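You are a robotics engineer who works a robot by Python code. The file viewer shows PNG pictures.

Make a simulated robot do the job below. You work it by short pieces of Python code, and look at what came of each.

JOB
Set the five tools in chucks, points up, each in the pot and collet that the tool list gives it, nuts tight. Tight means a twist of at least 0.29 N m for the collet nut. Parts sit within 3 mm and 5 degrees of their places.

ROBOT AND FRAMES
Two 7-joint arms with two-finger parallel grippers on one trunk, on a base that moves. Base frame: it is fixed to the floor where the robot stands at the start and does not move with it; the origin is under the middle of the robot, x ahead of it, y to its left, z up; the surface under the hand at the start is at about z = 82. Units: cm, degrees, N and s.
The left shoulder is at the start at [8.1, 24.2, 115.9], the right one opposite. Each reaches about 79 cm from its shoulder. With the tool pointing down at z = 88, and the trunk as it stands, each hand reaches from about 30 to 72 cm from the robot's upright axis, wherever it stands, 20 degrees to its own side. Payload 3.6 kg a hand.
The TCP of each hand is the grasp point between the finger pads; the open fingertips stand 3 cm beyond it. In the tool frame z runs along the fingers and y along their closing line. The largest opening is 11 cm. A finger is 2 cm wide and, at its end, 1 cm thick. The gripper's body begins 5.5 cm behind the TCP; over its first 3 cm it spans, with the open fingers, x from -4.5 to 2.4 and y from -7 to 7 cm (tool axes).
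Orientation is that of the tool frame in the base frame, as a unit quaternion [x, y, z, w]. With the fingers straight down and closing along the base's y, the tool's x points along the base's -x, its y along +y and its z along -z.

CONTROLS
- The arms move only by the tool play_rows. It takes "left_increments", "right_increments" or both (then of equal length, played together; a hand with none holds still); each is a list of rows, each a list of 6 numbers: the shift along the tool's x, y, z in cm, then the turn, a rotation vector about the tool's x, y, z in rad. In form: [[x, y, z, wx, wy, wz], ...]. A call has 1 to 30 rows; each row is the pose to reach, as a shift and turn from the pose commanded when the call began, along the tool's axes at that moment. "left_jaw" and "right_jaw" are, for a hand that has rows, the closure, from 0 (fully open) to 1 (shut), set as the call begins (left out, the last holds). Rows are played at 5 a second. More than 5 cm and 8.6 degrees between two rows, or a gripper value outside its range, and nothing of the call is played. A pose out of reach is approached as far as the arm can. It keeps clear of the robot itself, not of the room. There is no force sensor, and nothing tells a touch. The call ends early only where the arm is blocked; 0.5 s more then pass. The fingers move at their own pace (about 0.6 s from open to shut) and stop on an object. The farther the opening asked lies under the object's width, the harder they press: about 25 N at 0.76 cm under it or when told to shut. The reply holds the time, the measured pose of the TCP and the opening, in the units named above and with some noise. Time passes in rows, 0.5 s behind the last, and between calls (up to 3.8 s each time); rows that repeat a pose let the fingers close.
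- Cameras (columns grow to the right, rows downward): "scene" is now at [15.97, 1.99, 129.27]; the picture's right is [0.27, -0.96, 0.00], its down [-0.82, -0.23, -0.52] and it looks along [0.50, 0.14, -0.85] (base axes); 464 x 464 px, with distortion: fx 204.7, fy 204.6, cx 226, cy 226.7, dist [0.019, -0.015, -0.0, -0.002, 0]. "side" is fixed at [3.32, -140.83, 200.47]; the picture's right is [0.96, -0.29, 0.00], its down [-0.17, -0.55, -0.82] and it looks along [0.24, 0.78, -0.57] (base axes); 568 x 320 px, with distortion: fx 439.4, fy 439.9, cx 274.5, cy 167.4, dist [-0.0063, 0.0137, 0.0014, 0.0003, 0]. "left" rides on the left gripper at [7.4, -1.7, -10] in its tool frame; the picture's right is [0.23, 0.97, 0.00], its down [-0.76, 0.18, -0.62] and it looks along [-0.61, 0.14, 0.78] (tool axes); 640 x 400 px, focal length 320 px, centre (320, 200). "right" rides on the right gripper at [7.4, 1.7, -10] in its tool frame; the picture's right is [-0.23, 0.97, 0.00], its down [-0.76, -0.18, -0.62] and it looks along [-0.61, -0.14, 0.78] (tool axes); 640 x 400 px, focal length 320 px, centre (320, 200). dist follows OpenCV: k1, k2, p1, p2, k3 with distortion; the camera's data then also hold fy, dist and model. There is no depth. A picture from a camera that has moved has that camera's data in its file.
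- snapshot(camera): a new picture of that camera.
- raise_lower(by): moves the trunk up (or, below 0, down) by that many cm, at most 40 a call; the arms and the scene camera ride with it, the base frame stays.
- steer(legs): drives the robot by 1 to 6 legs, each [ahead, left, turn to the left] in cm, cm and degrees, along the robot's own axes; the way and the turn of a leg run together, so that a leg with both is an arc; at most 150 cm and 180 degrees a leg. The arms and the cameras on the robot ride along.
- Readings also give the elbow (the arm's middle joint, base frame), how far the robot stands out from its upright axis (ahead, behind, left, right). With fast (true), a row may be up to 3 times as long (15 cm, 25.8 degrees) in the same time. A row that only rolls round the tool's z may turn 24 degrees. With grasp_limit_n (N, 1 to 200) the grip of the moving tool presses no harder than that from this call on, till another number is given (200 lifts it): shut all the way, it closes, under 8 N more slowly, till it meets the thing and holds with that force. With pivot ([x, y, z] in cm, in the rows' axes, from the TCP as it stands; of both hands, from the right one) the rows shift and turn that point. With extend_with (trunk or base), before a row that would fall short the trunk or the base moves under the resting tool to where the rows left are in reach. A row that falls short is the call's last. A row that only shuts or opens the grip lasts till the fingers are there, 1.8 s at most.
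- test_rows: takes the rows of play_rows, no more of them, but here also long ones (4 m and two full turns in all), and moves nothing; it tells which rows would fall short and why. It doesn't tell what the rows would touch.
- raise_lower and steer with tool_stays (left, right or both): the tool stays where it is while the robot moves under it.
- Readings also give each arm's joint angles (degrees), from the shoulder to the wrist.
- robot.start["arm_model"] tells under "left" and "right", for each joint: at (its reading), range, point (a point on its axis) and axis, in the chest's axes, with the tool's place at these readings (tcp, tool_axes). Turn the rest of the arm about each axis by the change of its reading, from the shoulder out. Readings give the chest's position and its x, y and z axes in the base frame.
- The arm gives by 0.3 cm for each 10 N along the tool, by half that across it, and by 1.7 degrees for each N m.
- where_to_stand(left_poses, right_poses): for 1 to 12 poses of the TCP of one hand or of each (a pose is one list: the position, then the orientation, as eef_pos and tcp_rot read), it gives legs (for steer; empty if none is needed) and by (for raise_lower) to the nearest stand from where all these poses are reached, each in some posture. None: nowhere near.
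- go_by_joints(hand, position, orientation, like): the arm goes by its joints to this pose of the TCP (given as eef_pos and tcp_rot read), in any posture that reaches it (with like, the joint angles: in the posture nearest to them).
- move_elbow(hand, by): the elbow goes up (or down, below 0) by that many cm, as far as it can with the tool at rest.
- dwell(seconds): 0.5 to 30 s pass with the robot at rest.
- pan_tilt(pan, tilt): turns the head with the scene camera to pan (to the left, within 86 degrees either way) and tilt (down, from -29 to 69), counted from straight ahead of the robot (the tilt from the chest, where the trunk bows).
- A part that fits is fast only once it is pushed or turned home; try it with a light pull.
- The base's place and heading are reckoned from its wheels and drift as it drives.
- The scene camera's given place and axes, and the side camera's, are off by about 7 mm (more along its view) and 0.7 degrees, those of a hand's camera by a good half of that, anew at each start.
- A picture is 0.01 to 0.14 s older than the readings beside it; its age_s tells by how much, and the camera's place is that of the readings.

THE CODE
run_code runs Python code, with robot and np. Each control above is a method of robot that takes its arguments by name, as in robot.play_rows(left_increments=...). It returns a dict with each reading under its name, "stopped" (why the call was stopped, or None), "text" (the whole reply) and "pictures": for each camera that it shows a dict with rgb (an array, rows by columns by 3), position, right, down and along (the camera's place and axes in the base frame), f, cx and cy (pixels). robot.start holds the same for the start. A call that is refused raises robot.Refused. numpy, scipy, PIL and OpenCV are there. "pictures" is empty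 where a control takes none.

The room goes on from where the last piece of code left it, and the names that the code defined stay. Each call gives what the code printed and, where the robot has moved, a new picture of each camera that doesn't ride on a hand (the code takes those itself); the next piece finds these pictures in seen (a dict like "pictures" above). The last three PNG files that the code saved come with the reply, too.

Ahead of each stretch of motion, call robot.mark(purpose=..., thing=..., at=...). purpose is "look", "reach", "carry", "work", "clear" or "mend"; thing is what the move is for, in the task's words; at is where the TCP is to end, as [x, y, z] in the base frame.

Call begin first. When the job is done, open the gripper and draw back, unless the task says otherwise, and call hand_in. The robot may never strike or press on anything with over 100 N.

Request:
begin()

```text
The code runs in /workdir/runs/start0.
t: 0.0
left_eef_pos: [45.97, 37.11, 111.45]
left_tcp_rot: [0.0, 1.0, 0.0, 0.001]
left_width: 11.02
left_joint angles: [114.9, 65.6, -82.2, 101.2, 155.9, -141.5, 93.1]
left_elbow: [23.26, 51.33, 120.44]
right_eef_pos: [41.18, -1.37, 113.51]
right_tcp_rot: [0.0, 1.0, 0.0, 0.0]
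right_width: 11.01
right_joint angles: [131.9, 15.2, -96.1, 99.1, -93.0, 106.8, -132.3]
right_elbow: [34.42, -29.64, 132.08]
trunk travel left (down, up): [-27.5, 48.8]
robot x, y, heading: [-0.04, -0.19, -0.1]
stands out: [51.2, 27.3, 58.1, 35.1]
chest position: [6.17, 0.17, 116.16]
chest axes: [[0.9852, 0.0, -0.1713], [0.0, 1.0, -0.0002], [0.1713, 0.0002, 0.9852]]
head pan, tilt: [15.7, 58.6]
at 0 s; pictures: scene, side
```

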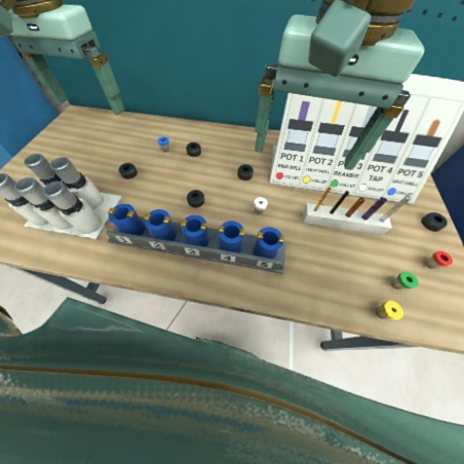

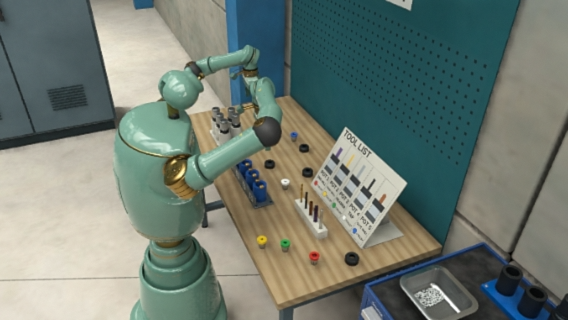

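```python
from PIL import Image
import cv2
print(robot.start.keys())
print(robot.start['arm_model'])
P={}
for c in ['scene','side','left','right']:
    r=robot.snapshot(camera=c)
    P[c]=r['pictures'][c]
    print(c,{k:v for k,v in P[c].items() if k!='rgb'})
def sv(p,name,box=None,s=2):
    im=Image.fromarray(p['rgb'] if isinstance(p,dict) else p)
    if box: im=im.crop(box)
    im=im.resize((int(im.width*s),int(im.height*s)),Image.LANCZOS)
    im.save(name)
sv(P['scene'],'a.png',(0,60,464,360),3)
sv(P['left'],'b.png',None,2)
sv(P['right'],'c.png',None,2)
```

```text
dict_keys(['stopped', 'text', 't', 'left_eef_pos', 'left_tcp_rot', 'left_width', 'left_joint angles', 'left_elbow', 'right_eef_pos', 'right_tcp_rot', 'right_width', 'right_joint angles', 'right_elbow', 'trunk travel left (down, up)', 'robot x, y, heading', 'stands out', 'chest position', 'chest axes', 'head pan, tilt', 'pictures', 'arm_model'])
{'left': {'at': [114.91, 65.58, -82.23, 101.24, 155.92, -141.53, 93.11], 'range': [[-66.0, 170.0], [-23.0, 147.0], [-147.0, 147.0], [2.0, 144.0], [-164.0, 164.0], [-164.0, 164.0], [-172.0, 172.0]], 'point': [[1.93, 17.35, 0.02], [1.93, 24.15, 0.02], [5.44, 32.67, 1.65], [15.84, 51.37, 6.93], [23.56, 48.4, 11.95], [36.74, 37.05, 20.95], [37.69, 37.05, 15.53]], 'axis': [[0.0, -1.0, -0.0002], [-0.4216, -0.0002, 0.9068], [-0.3748, -0.9105, -0.1744], [0.5295, -0.0558, -0.8465], [-0.6734, 0.5793, -0.4593], [-0.9377, 0.0466, 0.3444], [-0.1716, 0.0001, 0.9852]], 'slides': [False, False, False, False, False, False, False], 'tcp': [40.0, 37.05, 2.23], 'tool_axes': [[-0.9852, -0.0006, -0.1715], [-0.0006, 1.0, -0.0002], [0.1716, -0.0001, -0.9852]]}, 'right': {'at': [131.89, 15.18, -96.12, 99.1, -93.02, 106.78, -132.29], 'range': [[-66.0, 170.0], [-23.0, 147.0], [-147.0, 147.0],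 [2.0, 144.0], [-164.0, 164.0], [-164.0, 164.0], [-172.0, 172.0]], 'point': [[1.93, -17.39, 0.02], [1.93, -24.19, 0.01], [8.65, -26.64, 6.05], [25.11, -29.57, 20.41], [28.67, -20.76, 22.23], [31.57, -1.4, 22.07], [32.51, -1.4, 16.65]], 'axis': [[0.0, -1.0, -0.0002], [0.6681, 0.0001, -0.7441], [0.7181, -0.262, 0.6447], [-0.6435, 0.1028, 0.7585], [0.1481, 0.9889, -0.0083], [-0.546, 0.5825, -0.6022], [0.1708, 0.0001, -0.9853]], 'slides': [False, False, False, False, False, False, False], 'tcp': [34.81, -1.39, 3.35], 'tool_axes': [[-0.9853, -0.0004, -0.1708], [-0.0004, 1.0, 0.0001], [0.1708, 0.0001, -0.9853]]}}
scene {'position': array([ 15.97,   1.99, 129.27]), 'right': array([ 0.2707, -0.9627,  0.    ]), 'down': array([-0.8219, -0.2311, -0.5207]), 'along': array([ 0.5012,  0.141 , -0.8538]), 'f': 204.7, 'cx': 226.0, 'cy': 226.7, 'fy': 204.6, 'dist': array([ 0.019, -0.015, -0.   , -0.002,  0.   ]), 'model': 'radial', 'age_s': 0.024}
side {'position': array([   3.32, -140.83,  200.47]), 'right': array([ 0.9555, -0.2948,  0.    ]), 'down': array([-0.169 , -0.5479, -0.8193]), 'along': array([ 0.2416,  0.7829, -0.5734]), 'f': 439.4, 'cx': 274.5, 'cy': 167.4, 'fy': 439.9, 'dist': array([-0.0063,  0.0137,  0.0014,  0.0003,  0.    ]), 'model': 'radial', 'age_s': 0.087}
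left {'position': array([ 38.77,  35.39, 121.42]), 'right': array([-0.2274,  0.9738,  0.    ]), 'down': array([0.7619, 0.1779, 0.6228]), 'along': array([ 0.6065,  0.1416, -0.7824]), 'f': 319.8, 'cx': 320.0, 'cy': 200.0, 'age_s': 0.045}
right {'position': array([ 33.65,   0.3 , 123.53]), 'right': array([2.254e-01, 9.742e-01, 1.000e-04]), 'down': array([ 0.7627, -0.1765,  0.6221]), 'along': array([ 0.6061, -0.1402, -0.783 ]), 'f': 319.8, 'cx': 320.0, 'cy': 200.0, 'age_s': 0.055}
at 0 s; pictures: a.png, b.png, c.png
```

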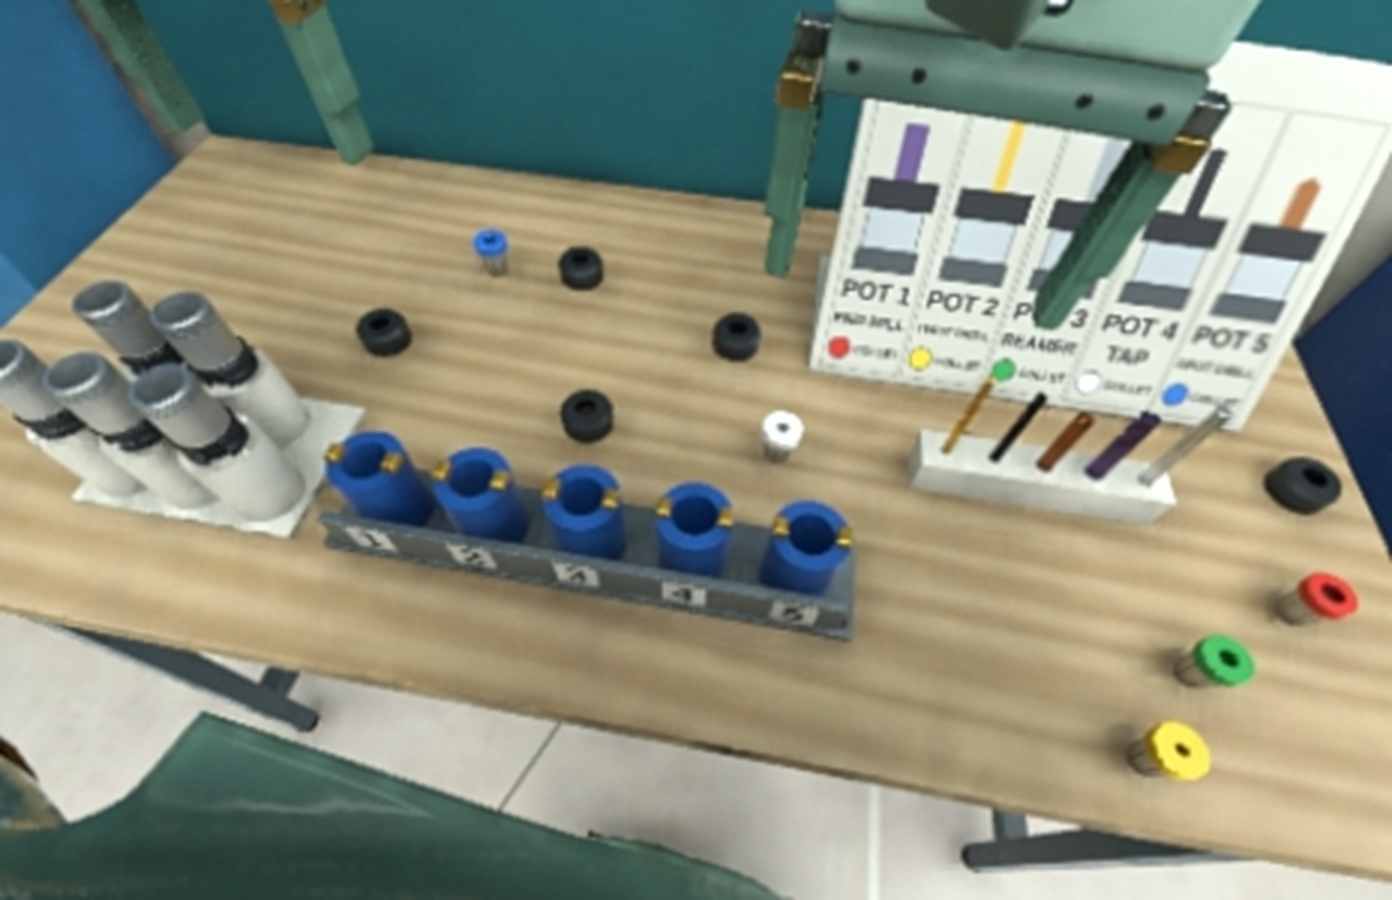

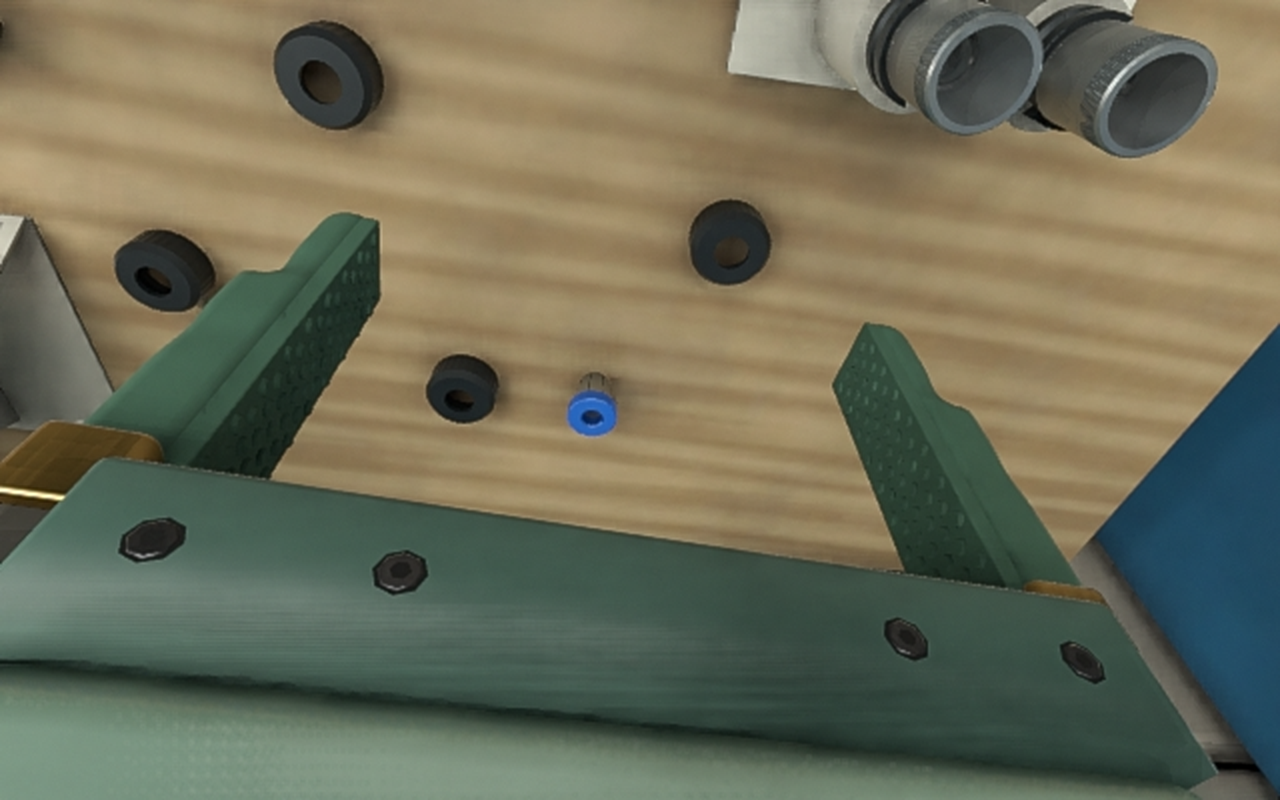

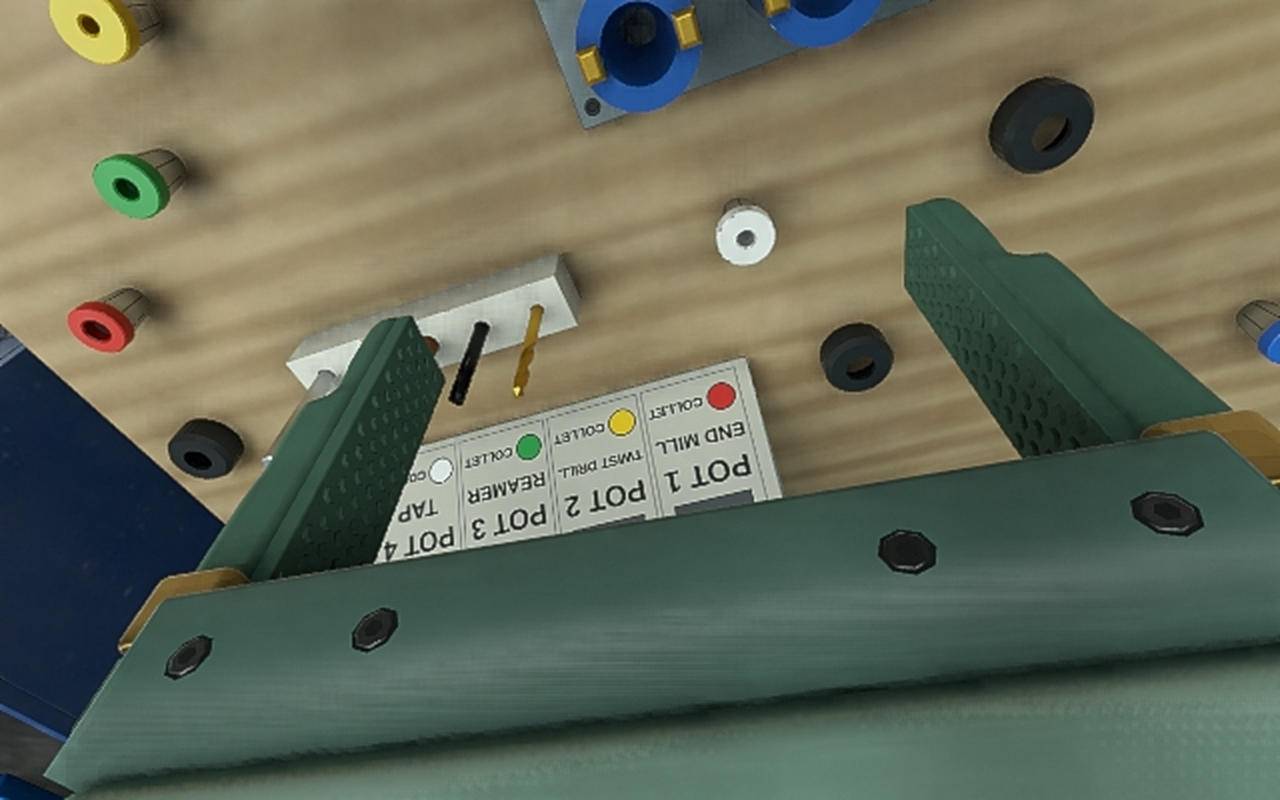

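```python
sv(P['side'],'a.png',(180,90,420,290),6)
sv(P['scene'],'b.png',(0,130,160,270),8)
sv(P['scene'],'c.png',(260,70,464,260),6)
```

```text
at 0 s; pictures: a.png, b.png, c.png
```

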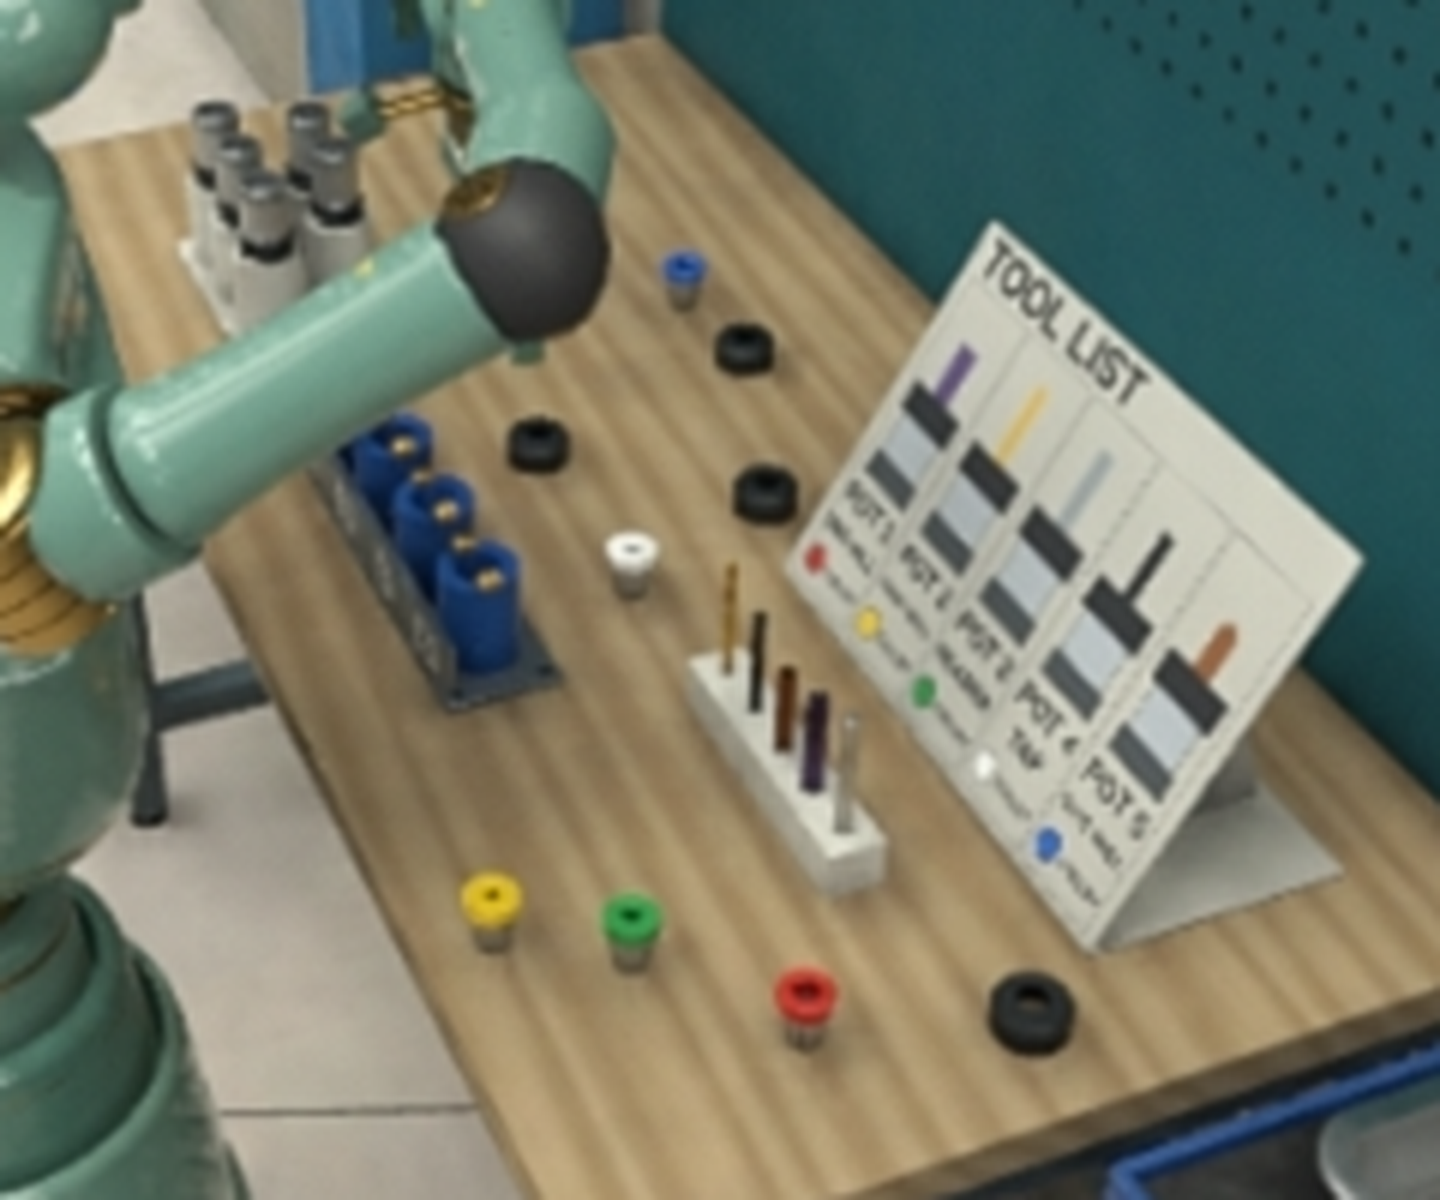

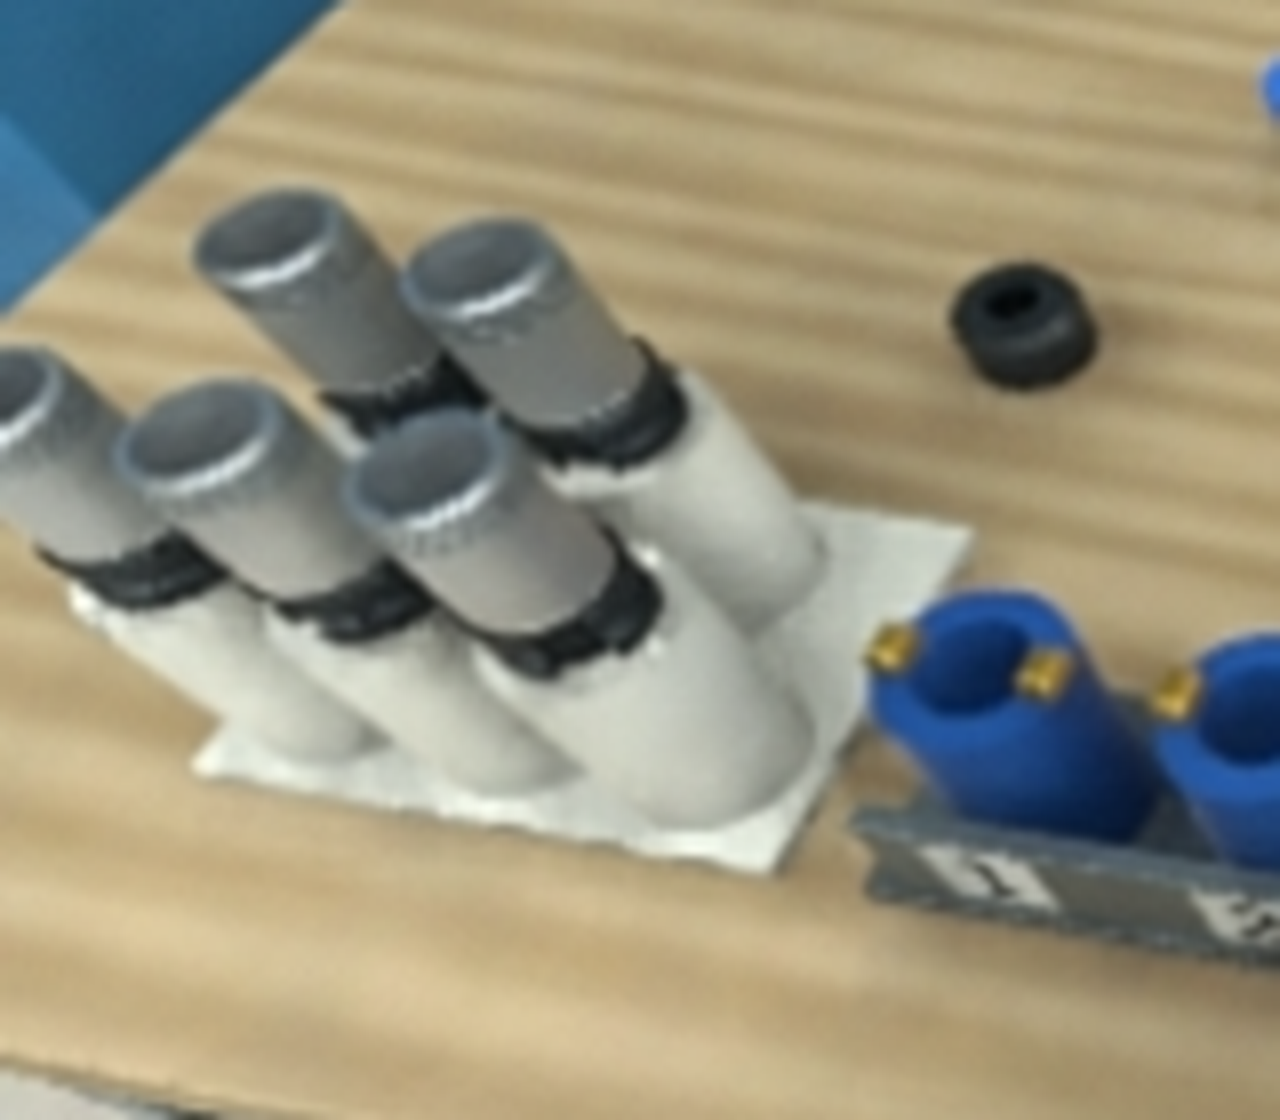

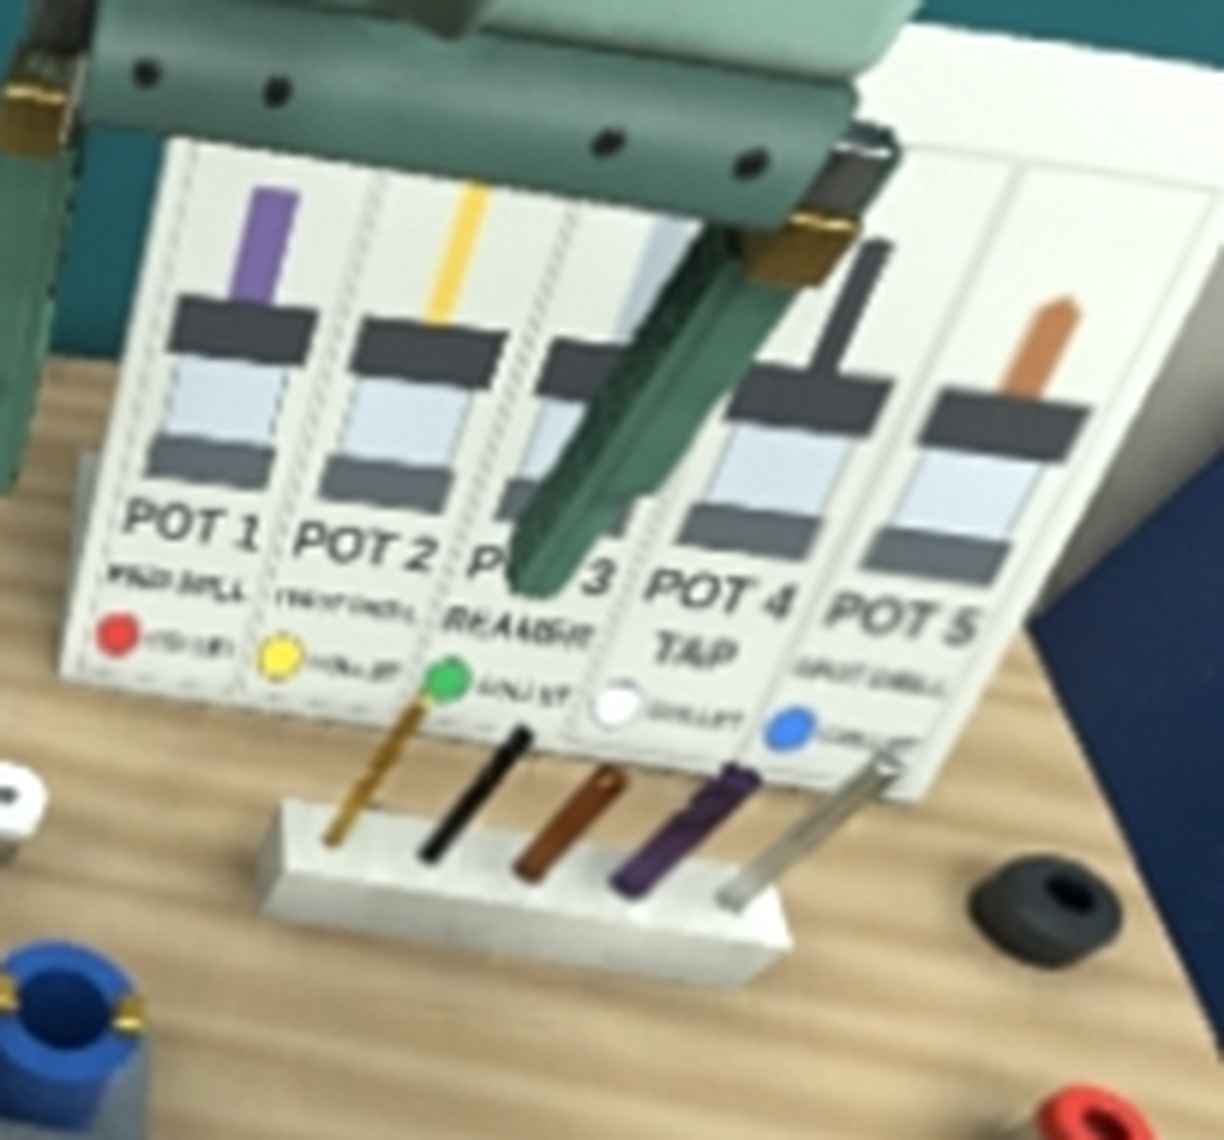

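```python
from scipy.spatial.transform import Rotation as Rot
from scipy.optimize import least_squares
np.set_printoptions(precision=2,suppress=True,linewidth=160)
def camR(p): 
    R=np.array([p['right'],p['down'],p['along']]).T
    U,_,Vt=np.linalg.svd(R); return U@Vt
def Kd(p): return np.array([[p['f'],0,p['cx']],[0,p.get('fy',p['f']),p['cy']],[0,0,1.]]), np.array(p.get('dist',np.zeros(5)),float)
def ray(p,uv):
    K,d=Kd(p); n=cv2.undistortPoints(np.array(uv,float).reshape(-1,1,2),K,d).reshape(-1,2)
    v=np.c_[n,np.ones(len(n))]@camR(p).T
    return (v/np.linalg.norm(v,axis=1)[:,None]).squeeze()
def onz(p,uv,z):
    v=ray(p,uv); o=np.array(p['position'])
    if v.ndim==1: return o+v*(z-o[2])/v[2]
    return o+v*((z-o[2])/v[:,2])[:,None]
def proj(p,X):
    X=np.atleast_2d(np.array(X,float)); Xc=(X-np.array(p['position']))@camR(p)
    K,d=Kd(p); x=Xc[:,0]/Xc[:,2]; y=Xc[:,1]/Xc[:,2]; r2=x*x+y*y
    k=1+d[0]*r2+d[1]*r2**2+d[4]*r2**3
    xd=x*k+2*d[2]*x*y+d[3]*(r2+2*x*x); yd=y*k+d[2]*(r2+2*y*y)+2*d[3]*x*y
    return np.c_[K[0,0]*xd+K[0,2],K[1,1]*yd+K[1,2]].squeeze()
def tri(obs):
    A=np.zeros((3,3));b=np.zeros(3)
    for p,uv in obs:
        v=ray(p,uv);M=np.eye(3)-np.outer(v,v);A+=M;b+=M@np.array(p['position'])
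    X=np.linalg.solve(A,b)
    return X,[np.round(proj(p,X)-uv,1) for p,uv in obs]
S=lambda x,y:(x/3-.5,y/3+60-.5)
D=lambda x,y:(x/6+180-.5,y/6+90-.5)
H=lambda x,y:(x/2-.5,y/2-.5)
obs0={
'blue':dict(scene=S(490,240),side=D(684,263),left=H(592,416)),
'white':dict(scene=S(783,428),side=D(632,548),right=H(745,238)),
'yellow':dict(scene=S(1182,749),side=D(492,894),right=H(90,24)),
'green':dict(scene=S(1228,658),side=D(631,914),right=H(126,188)),
'red':dict(scene=S(1333,594),side=D(806,990),right=H(96,328)),
'nA':dict(scene=S(380,323),left=H(730,250)),
'nB':dict(scene=S(580,260),side=D(745,338),left=H(459,397)),
'nC':dict(scene=S(586,408),side=D(538,433),left=H(320,82),right=H(1051,132)),
'nD':dict(scene=S(737,327),side=D(766,482),left=H(153,279),right=H(860,364)),
'nE':dict(scene=S(1314,476),side=D(1033,997),right=H(197,458)),
'p5':dict(scene=S(812,533),side=D(478,566),right=H(638,46)),
'c4':dict(scene=S(182,312),side=D(335,152),left=H(984,77)),
'c5':dict(scene=S(102,298),side=D(308,114),left=H(1157,102)),
'c1':dict(scene=S(162,387),side=D(262,186)),
'c2':dict(scene=S(75,373),side=D(238,150)),
'c3':dict(scene=S(0,360),side=D(213,114)),
'drill':dict(scene=S(993,380),side=D(733,563),right=H(518,394)),
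'tap':dict(scene=S(1040,397),side=D(761,614),right=H(456,400)),
'spot':dict(scene=S(1087,417),side=D(788,668)),
'mill':dict(scene=S(1152,417),side=D(818,697)),
'reamer':dict(scene=S(1224,411),side=D(852,716),right=H(267,461)),
'drillb':dict(scene=S(947,449),side=D(728,672),right=H(537,310)),
'tapb':dict(scene=S(995,458),side=D(755,710),right=H(482,327)),
'spotb':dict(scene=S(1045,467),side=D(783,748)),
'millb':dict(scene=S(1095,474),side=D(813,788)),
'reamerb':dict(scene=S(1146,481),side=D(844,828)),
'cardBL':dict(scene=S(810,368),side=D(786,572),right=H(745,358)),
'plate':dict(scene=S(364,408),left=H(728,72)),
}
for k,o in obs0.items():
    X,e=tri([(P[c],uv) for c,uv in o.items()]); print(k,X,e)
for n,uv in zip('12345',[S(364,459),S(471,473),S(581,492),S(693,513),S(812,533)]): print(n,onz(P['scene'],uv,89))
```

```text
blue [68.24 38.59 86.84] [array([-1.2, -2.1]), array([-0.9,  1.9]), array([-0.7,  3. ])]
white [51.51  2.64 86.73] [array([-0.5, -2.7]), array([-1.6,  1.5]), array([-0.8,  2.7])]
yellow [ 32.48 -27.75  86.69] [array([ 0.1, -4. ]), array([-2.,  1.]), array([0.3, 0.5])]
green [ 40.03 -31.93  86.59] [array([ 0.5, -3.9]), array([-2. ,  1.3]), array([0.7, 0. ])]
red [ 47.83 -40.87  86.42] [array([ 0.7, -4.3]), array([-2.2,  1.7]), array([ 0.6, -0.4])]
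nA [54.39 44.64 84.76] [array([-0.1,  0.1]), array([-0.3,  0.3])]
nB [70.19 29.01 84.9 ] [array([-0.7, -2.1]), array([-1. ,  1.8]), array([-0.4,  2.4])]
nC [49.97 20.85 85.14] [array([-0.8, -2.1]), array([-1.3,  1.5]), array([-0.8, -1.3]), array([-0.5,  4.6])]
nD [64.5   9.73 84.88] [array([-0.8, -1.9]), array([-1.6,  1.7]), array([0.8, 0.2]), array([-1.2,  3.9])]
nE [ 61.19 -43.97  84.67] [array([ 0.9, -4. ]), array([-1.9,  2. ]), array([ 0.5, -0.6])]
p5 [39.11 -1.22 91.  ] [array([-0.5, -2.8]), array([-1.6,  1. ]), array([-1.3,  3.2])]
c4 [41.09 47.91 97.39] [array([-1.4, -2.2]), array([-0.6,  1. ]), array([-1.8,  2.4])]
c5 [40.28 53.8  98.05] [array([-1.4, -2.3]), array([-0.4,  1. ]), array([-0.2,  0.9])]
c1 [34.23 43.64 97.71] [array([-0.8, -2.2]), array([-0.4,  0.8])]
c2 [33.73 50.64 97.49] [array([-1. , -1.8]), array([-0.3,  0.7])]
c3 [32.55 54.54 98.94] [array([-1.7, -2.1]), array([-0.2,  0.9])]
drill [ 53.77 -11.67  95.04] [array([-0.9, -4.2]), array([-1.6,  2. ]), array([-1.5,  1.2])]
tap [ 54.24 -15.79  93.81] [array([-0.2, -3.9]), array([-1.6,  1.9]), array([-0.4,  1. ])]
spot [ 54.57 -19.99  92.53] [array([ 0.3, -4.2]), array([-1.6,  1.9])]
mill [ 54.94 -24.19  93.43] [array([ 0.3, -4.1]), array([-1.6,  1.9])]
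reamer [ 55.33 -28.29  95.  ] [array([ 0.7, -4.2]), array([-1.9,  2.2]), array([1. , 1.1])]
drillb [ 53.73 -11.65  85.99] [array([-0.5, -2.8]), array([-1.6,  1.6]), array([-0.7,  1.7])]
tapb [ 54.13 -15.8   85.85] [array([-0.4, -3.2]), array([-1.6,  1.7]), array([-0.7,  1. ])]
spotb [ 54.46 -20.08  85.93] [array([ 0.2, -3.8]), array([-1.7,  1.8])]
millb [ 54.92 -24.23  85.88] [array([ 0.2, -3.8]), array([-1.8,  1.8])]
reamerb [ 55.35 -28.36  85.92] [array([ 0.3, -4. ]), array([-1.9,  1.9])]
cardBL [63.25  1.57 82.68] [array([-0.9, -2.3]), array([-1.3,  1.6]), array([-1.2,  1.9])]
plate [45.12 41.77 83.02] [array([ 0.2, -0.1]), array([ 0.4, -0.4])]
1 [36.64 33.9  89.  ]
2 [37.71 25.16 89.  ]
3 [38.39 16.22 89.  ]
4 [38.91  7.38 89.  ]
5 [39.65 -1.61 89.  ]
at 0 s; pictures: none, as the robot has not moved
```

```python
import time
t0=time.time()
rs=[robot.snapshot(camera='left') for i in range(8)]
print(time.time()-t0)
for r in rs: print(r['t'],r['left_eef_pos'],r['left_tcp_rot'],r['left_width'],r['robot x, y, heading'],r['pictures']['left']['position'],np.array(r['pictures']['left']['along']).tolist())
print(rs[0]['text'])
def avg(c,n=6):
    rs=[robot.snapshot(camera=c) for i in range(n)]
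    p=dict(rs[0]['pictures'][c])
    p['rgb']=np.mean([r['pictures'][c]['rgb'].astype(float) for r in rs],0).round().astype(np.uint8)
    for k in ['position','right','down','along']: p[k]=np.mean([r['pictures'][c][k] for r in rs],0)
    p['cam']=c
    for h in ['left','right']:
        p[h+'_pos']=np.mean([r[h+'_eef_pos'] for r in rs],0)
        p[h+'_R']=Rot.from_quat([r[h+'_tcp_rot'] for r in rs]).mean()
        p[h+'_w']=np.mean([r[h+'_width'] for r in rs])
    return p
P0={c:avg(c) for c in ['scene','side','left','right']}
sv(P0['left'],'a.png',(340,0,640,110),5)
sv(P0['scene'],'b.png',(0,130,160,270),8)
import inspect
print([m for m in dir(robot) if not m.startswith('_')])
```

```text
4.456289768218994
Traceback (most recent call last):
  File "code4", line 6, in <module>
    for r in rs: print(r['t'],r['left_eef_pos'],r['left_tcp_rot'],r['left_width'],r['robot x, y, heading'],r['pictures']['left']['position'],np.array(r['pictures']['left']['along']).tolist())
                       ~^^^^^
KeyError: 't'
at 0 s; pictures: none, as the robot has not moved
```

```python
print(rs[0].keys()); print(rs[0]['text'])
for r in rs: 
    p=r['pictures']['left']; print(p['position'].tolist(),p['along'].tolist(),p['right'].tolist(),p['age_s'])
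print([m for m in dir(robot) if not m.startswith('_')])
print(np.std([r['pictures']['left']['rgb'].astype(float) for r in rs],0).mean())
import os; print(os.listdir('.'))
```

```text
dict_keys(['stopped', 'text', 'taken', 'pictures'])
taken
[38.77, 35.39, 121.42] [0.6065, 0.1416, -0.7824] [-0.2274, 0.9738, 0.0] 0.045
[38.77, 35.39, 121.42] [0.6065, 0.1416, -0.7824] [-0.2274, 0.9738, 0.0] 0.045
[38.77, 35.39, 121.42] [0.6065, 0.1416, -0.7824] [-0.2274, 0.9738, 0.0] 0.045
[38.77, 35.39, 121.42] [0.6065, 0.1416, -0.7824] [-0.2274, 0.9738, 0.0] 0.045
[38.77, 35.39, 121.42] [0.6065, 0.1416, -0.7824] [-0.2274, 0.9738, 0.0] 0.045
[38.77, 35.39, 121.42] [0.6065, 0.1416, -0.7824] [-0.2274, 0.9738, 0.0] 0.045
[38.77, 35.39, 121.42] [0.6065, 0.1416, -0.7824] [-0.2274, 0.9738, 0.0] 0.045
[38.77, 35.39, 121.42] [0.6065, 0.1416, -0.7824] [-0.2274, 0.9738, 0.0] 0.045
['Refused', 'start']
5.2315244369848415
['now.json', '.link', '.new', 'a.png', '.mark', 'c.png', '.shown', 'printed.txt', 'pics', 'b.png']
at 0 s; pictures: none, as the robot has not moved
```

```python
def avg(c,n=6):
    rs=[robot.snapshot(camera=c) for i in range(n)]
    p=dict(rs[0]['pictures'][c])
    p['rgb']=np.mean([r['pictures'][c]['rgb'].astype(float) for r in rs],0).round().astype(np.uint8)
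    p['cam']=c
    return p
P0={c:avg(c) for c in ['scene','side','left','right']}
sv(P0['left'],'a.png',(340,0,640,110),5)
sv(P0['scene'],'b.png',(0,130,160,270),8)
Rdown=Rot.from_quat([0,1,0,0])
def RY(yaw): return Rot.from_euler('z',yaw,degrees=True)*Rdown
def pose(x,y,z,yaw=0): return [x,y,z]+RY(yaw).as_quat().tolist()
Lp=[pose(34,43.6,98),pose(33,56,112),pose(40.3,53.8,112),pose(68.2,38.6,87),pose(70.2,29,86),pose(64.5,9.7,86),pose(39.1,-1.2,115),pose(39.1,-1.2,98),pose(36,33,115),pose(36,33,98)]
Rp=[pose(47.8,-40.9,87),pose(32.5,-27.7,87),pose(61.2,-44,86),pose(55,-28,95),pose(51.5,2.6,87),pose(36,33,115),pose(36,33,100),pose(39,-1.2,100),pose(39,-1.2,115)]
print(robot.where_to_stand(left_poses=Lp,right_poses=Rp)['text'])
print(robot.where_to_stand(left_poses=Lp)['text'])
print(robot.where_to_stand(right_poses=Rp)['text'])
CMD={'left':[np.array([46.0,37.05,111.5]),Rdown],'right':[np.array([41.05,-1.39,113.5]),Rdown]}
def row(h,p,R):
    p0,R0=CMD[h]
    return np.r_[R0.inv().apply(np.array(p)-p0),(R0.inv()*R).as_rotvec()].tolist()
for h,ps in (('left',Lp),('right',Rp)):
    for q in ps:
        r=robot.test_rows(**{h+'_increments':[row(h,q[:3],Rot.from_quat(q[3:]))]}); print(h,q[:3],r['text'])
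```

```text
legs: None
by: None
legs: [[0.0, 0.0, -15.0]]
by: -10.0
legs: [[7.5, 7.5, 0.0], [0.0, 0.0, 15.0]]
by: 10.0
left [34, 43.6, 98] every row is in reach
left [33, 56, 112] left hand would fall short: row 1 (row 1: joint 1, 5 at its end (1 is at the shoulder); short by 6.5 cm and 0.0 degrees; another posture of the arm reaches the last pose; with extend_with the robot looks for a place from which the rows are in reach)
left [40.3, 53.8, 112] every row is in reach
left [68.2, 38.6, 87] left hand would fall short: row 1 (row 1: the arm is stretched; short by 2.9 cm and 0.0 degrees; the last pose is in reach with the trunk moved by -5.0 cm; with extend_with the robot looks for a place from which the rows are in reach)
left [70.2, 29, 86] left hand would fall short: row 1 (row 1: the arm is stretched; short by 3.8 cm and 0.0 degrees; the last pose is in reach with the trunk moved by -20.0 cm; with extend_with the robot looks for a place from which the rows are in reach)
left [64.5, 9.7, 86] every row is in reach
left [39.1, -1.2, 115] left hand would fall short: row 1 (row 1: the arm would meet the other arm; short by 10.2 cm and 0.0 degrees; the last pose is in reach with the trunk moved by -15.0 cm; with extend_with the robot looks for a place from which the rows are in reach)
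left [39.1, -1.2, 98] left hand would fall short: row 1 (row 1: the arm would meet the other arm; short by 13.0 cm and 0.0 degrees; the last pose is in reach with the trunk moved by 10.0 cm; with extend_with the robot looks for a place from which the rows are in reach)
left [36, 33, 115] every row is in reach
left [36, 33, 98] every row is in reach
right [47.8, -40.9, 87] every row is in reach
right [32.5, -27.7, 87] every row is in reach
right [61.2, -44, 86] right hand would fall short: row 1 (row 1: joint 7 at its end (1 is at the shoulder); short by 13.9 cm and 0.0 degrees; another posture of the arm reaches the last pose; with extend_with the robot looks for a place from which the rows are in reach)
right [55, -28, 95] every row is in reach
right [51.5, 2.6, 87] every row is in reach
right [36, 33, 115] right hand would fall short: row 1 (row 1: joint 2 at its end (1 is at the shoulder); short by 14.1 cm and 0.0 degrees; no clear posture reaches the last pose from here; it does with the base 14.1 cm ahead and 14.1 to the left; with extend_with the robot looks for a place from which the rows are in reach)
right [36, 33, 100] right hand would fall short: row 1 (row 1: joint 2 at its end (1 is at the shoulder); short by 14.3 cm and 0.0 degrees; no clear posture reaches the last pose from here; it does with the base 0.0 cm ahead and 20.0 to the left; with extend_with the robot looks for a place from which the rows are in reach)
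right [39, -1.2, 100] every row is in reach
right [39, -1.2, 115] every row is in reach
at 0 s; pictures: scene, side, a.png, b.png
```

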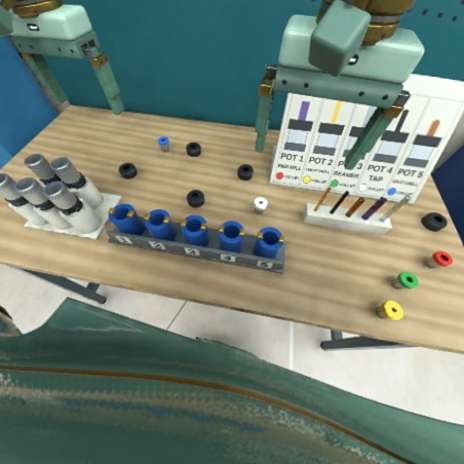

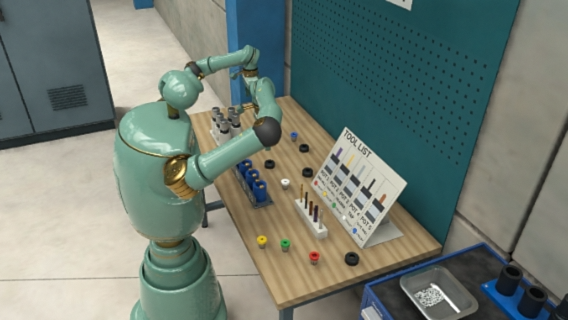

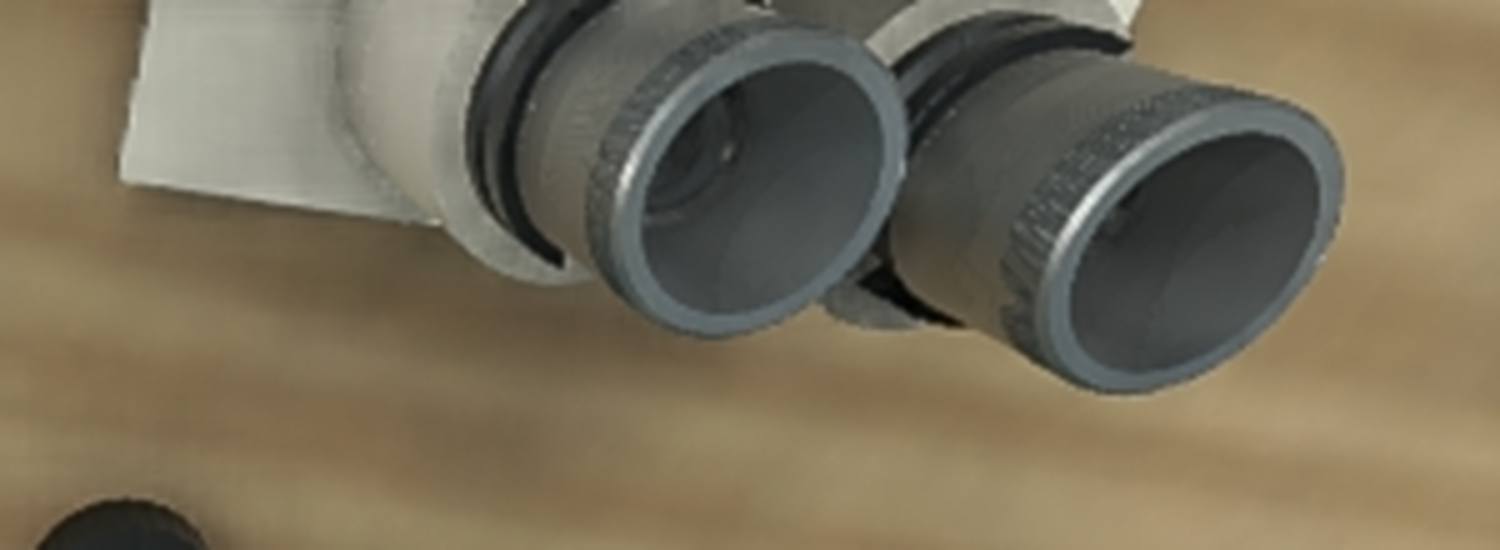

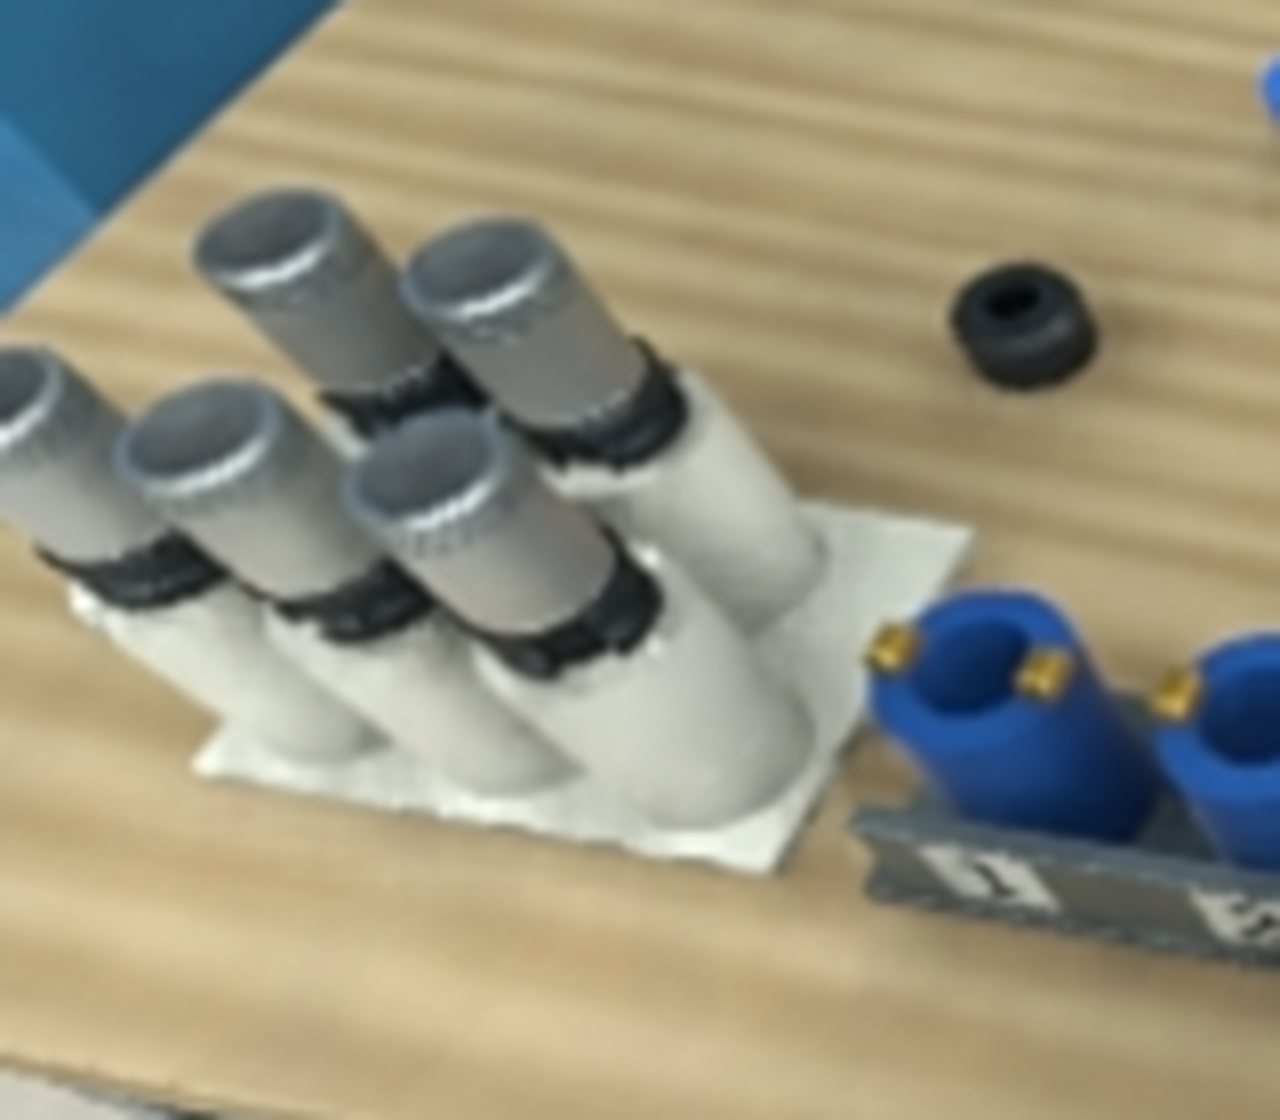

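```python
AM=robot.start['arm_model']
def rodr(a,t):
    K=np.array([[0,-a[2],a[1]],[a[2],0,-a[0]],[-a[1],a[0],0]]); return np.eye(3)+np.sin(t)*K+(1-np.cos(t))*K@K
ARM={}
for h in AM:
    m=AM[h]; ax=np.array(m['axis']); ax/=np.linalg.norm(ax,axis=1)[:,None]
    T=np.array(m['tool_axes']).T; U,_,Vt=np.linalg.svd(T)
    ARM[h]=dict(at=np.array(m['at']),ax=ax,pt=np.array(m['point']),tcp=np.array(m['tcp']),R=U@Vt,lim=np.array(m['range']))
CH=[np.array([6.17,0,116.16]),np.array(robot.start['chest axes']).T]
def fk(h,q,jac=False):
    a=ARM[h]; R=np.eye(3); t=np.zeros(3); axs=[];pts=[]
    for i in range(7):
        axs.append(R@a['ax'][i]); pts.append(R@a['pt'][i]+t)
        Ri=rodr(a['ax'][i],np.radians(q[i]-a['at'][i])); ti=a['pt'][i]-Ri@a['pt'][i]
        t=R@ti+t; R=R@Ri
    p=R@a['tcp']+t; Rt=R@a['R']
    if jac:
        axs=np.array(axs);pts=np.array(pts)
        return p,Rt,np.r_[np.cross(axs,p-pts).T,axs.T],pts
    return p,Rt
def ik(h,p,R,q0,ch=CH,it=60,marg=3):
    pc=ch[1].T@(np.array(p)-ch[0]); Rc=ch[1].T@R
    q=np.array(q0,float); lim=ARM[h]['lim']; lo=lim[:,0]+marg; hi=lim[:,1]-marg
    for k in range(it):
        pp,RR,J,pts=fk(h,q,True)
        e=np.r_[pc-pp,20*cv2.Rodrigues(Rc@RR.T)[0].ravel()]
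        if np.linalg.norm(e)<0.03: break
        J=J.copy(); J[3:]*=20; free=np.ones(7,bool)
        for _ in range(3):
            Jf=J*free; dq=np.degrees(Jf.T@np.linalg.solve(Jf@Jf.T+1.0*np.eye(6),e))
            b=((q<=lo+1e-6)&(dq<0))|((q>=hi-1e-6)&(dq>0))
            if not b.any(): break
            free&=~b
        s=max(1,np.abs(dq).max()/20); q=np.clip(q+dq/s,lo,hi)
    return q,np.linalg.norm(e),ch[1]@pts[3]+ch[0]
for h in ARM:
    p,R=fk(h,ARM[h]['at']); print(CH[1]@p+CH[0],CH[1]@R)
# reach map, any yaw
def reach(h,p,ch=CH):
    best=1e9
    a=ARM[h]; lim=a['lim'].copy(); a['lim']=lim.copy(); a['lim'][6]=[-1e4,1e4]
    q0=a['at']
    q1=q0.copy(); q1[5]*=-1; q1[4]=0
    for s in (q0,q1):
        q,e,el=ik(h,p,RY(0).as_matrix(),s,ch); best=min(best,e)
        if best<0.1: break
    a['lim']=lim
    return best,q
t0=time.time()
for z in (87,100,113):
    print('left z',z)
    for x in range(70,15,-5):
        print(x,' '.join('#' if reach('left',[x,y,z])[0]<0.1 else '.' for y in range(70,-35,-5)))
print('   ',' '.join(str(abs(y)//10) if y%10==0 else ' ' for y in range(70,-35,-5)),time.time()-t0)
```

```text
[ 45.96  37.05 111.5 ] [[-1. -0.  0.]
 [-0.  1. -0.]
 [-0. -0. -1.]]
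[ 41.04  -1.39 113.5 ] [[-1. -0. -0.]
 [-0.  1. -0.]
 [ 0. -0. -1.]]
left z 87
70 . . . . . . . . . . . . . . . . . . . . .
65 . . . . . . # # # # # # # . . . . . . . .
60 . . . . # # # # # # # # # # # . . . . . .
55 . . # # # # # # # # # # # # # # # . . . .
50 . # # # # # # # # # # # # # # # # . . . .
45 # # # # # # # # # # # # # # # # # # . . .
40 # # # # # # # # # # # # # # # # # # . . .
35 # # # # # # # # # # # # # # # # # # . . .
30 # # # # # # # # . . . # # # # # # # . . .
25 # # # # # # . . . . . . . # # # # # . . .
20 # # # # # # . . . . . . . . # # # # . . .
left z 100
70 . . . . . . . . . . . . . . . . . . . . .
65 . . . . . . # # # # # # # # . . . . . . .
60 . . . . # # # # # # # # # # # # . . . . .
55 . . # # # # # # # # # # # # # # # . . . .
50 . # # # # # # # # # # # # # # # # . . . .
45 # # # # # # # # # # # # # # # # # # . . .
40 # # # # # # # # # # # # # # # # # # . . .
35 # # # # # # # # # # # # # # # # # # . . .
30 # # # # # # # . . . . . # # # # # # . . .
25 # # # # # # . . . . . . . # # # # # . . .
20 # # # # # . . . . . . . . . # # # . . . .
left z 113
70 . . . . . . . . . . . . . . . . . . . . .
65 . . . . . . . # # # # # . . . . . . . . .
60 . . . . # # # # # # # # # # # . . . . . .
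55 . . . # # # # # # # # # # # # # . . . . .
50 . . # # # # # # # # # # # # # # # . . . .
45 . # # # # # # # # # # # # # # # # # . . .
40 # # # # # # # # # # # # # # # # # # . . .
35 # # # # # # # # # # # # # # # # # # . . .
30 # # # # # # # # # # # # # # # # # # . . .
25 # # # # # # # # . . . . # # # # # # . . .
20 # # # # # # # . . . . . . # # # # # . . .
    7   6   5   4   3   2   1   0   1   2   3 20.053081035614014
at 0 s; pictures: none, as the robot has not moved
```

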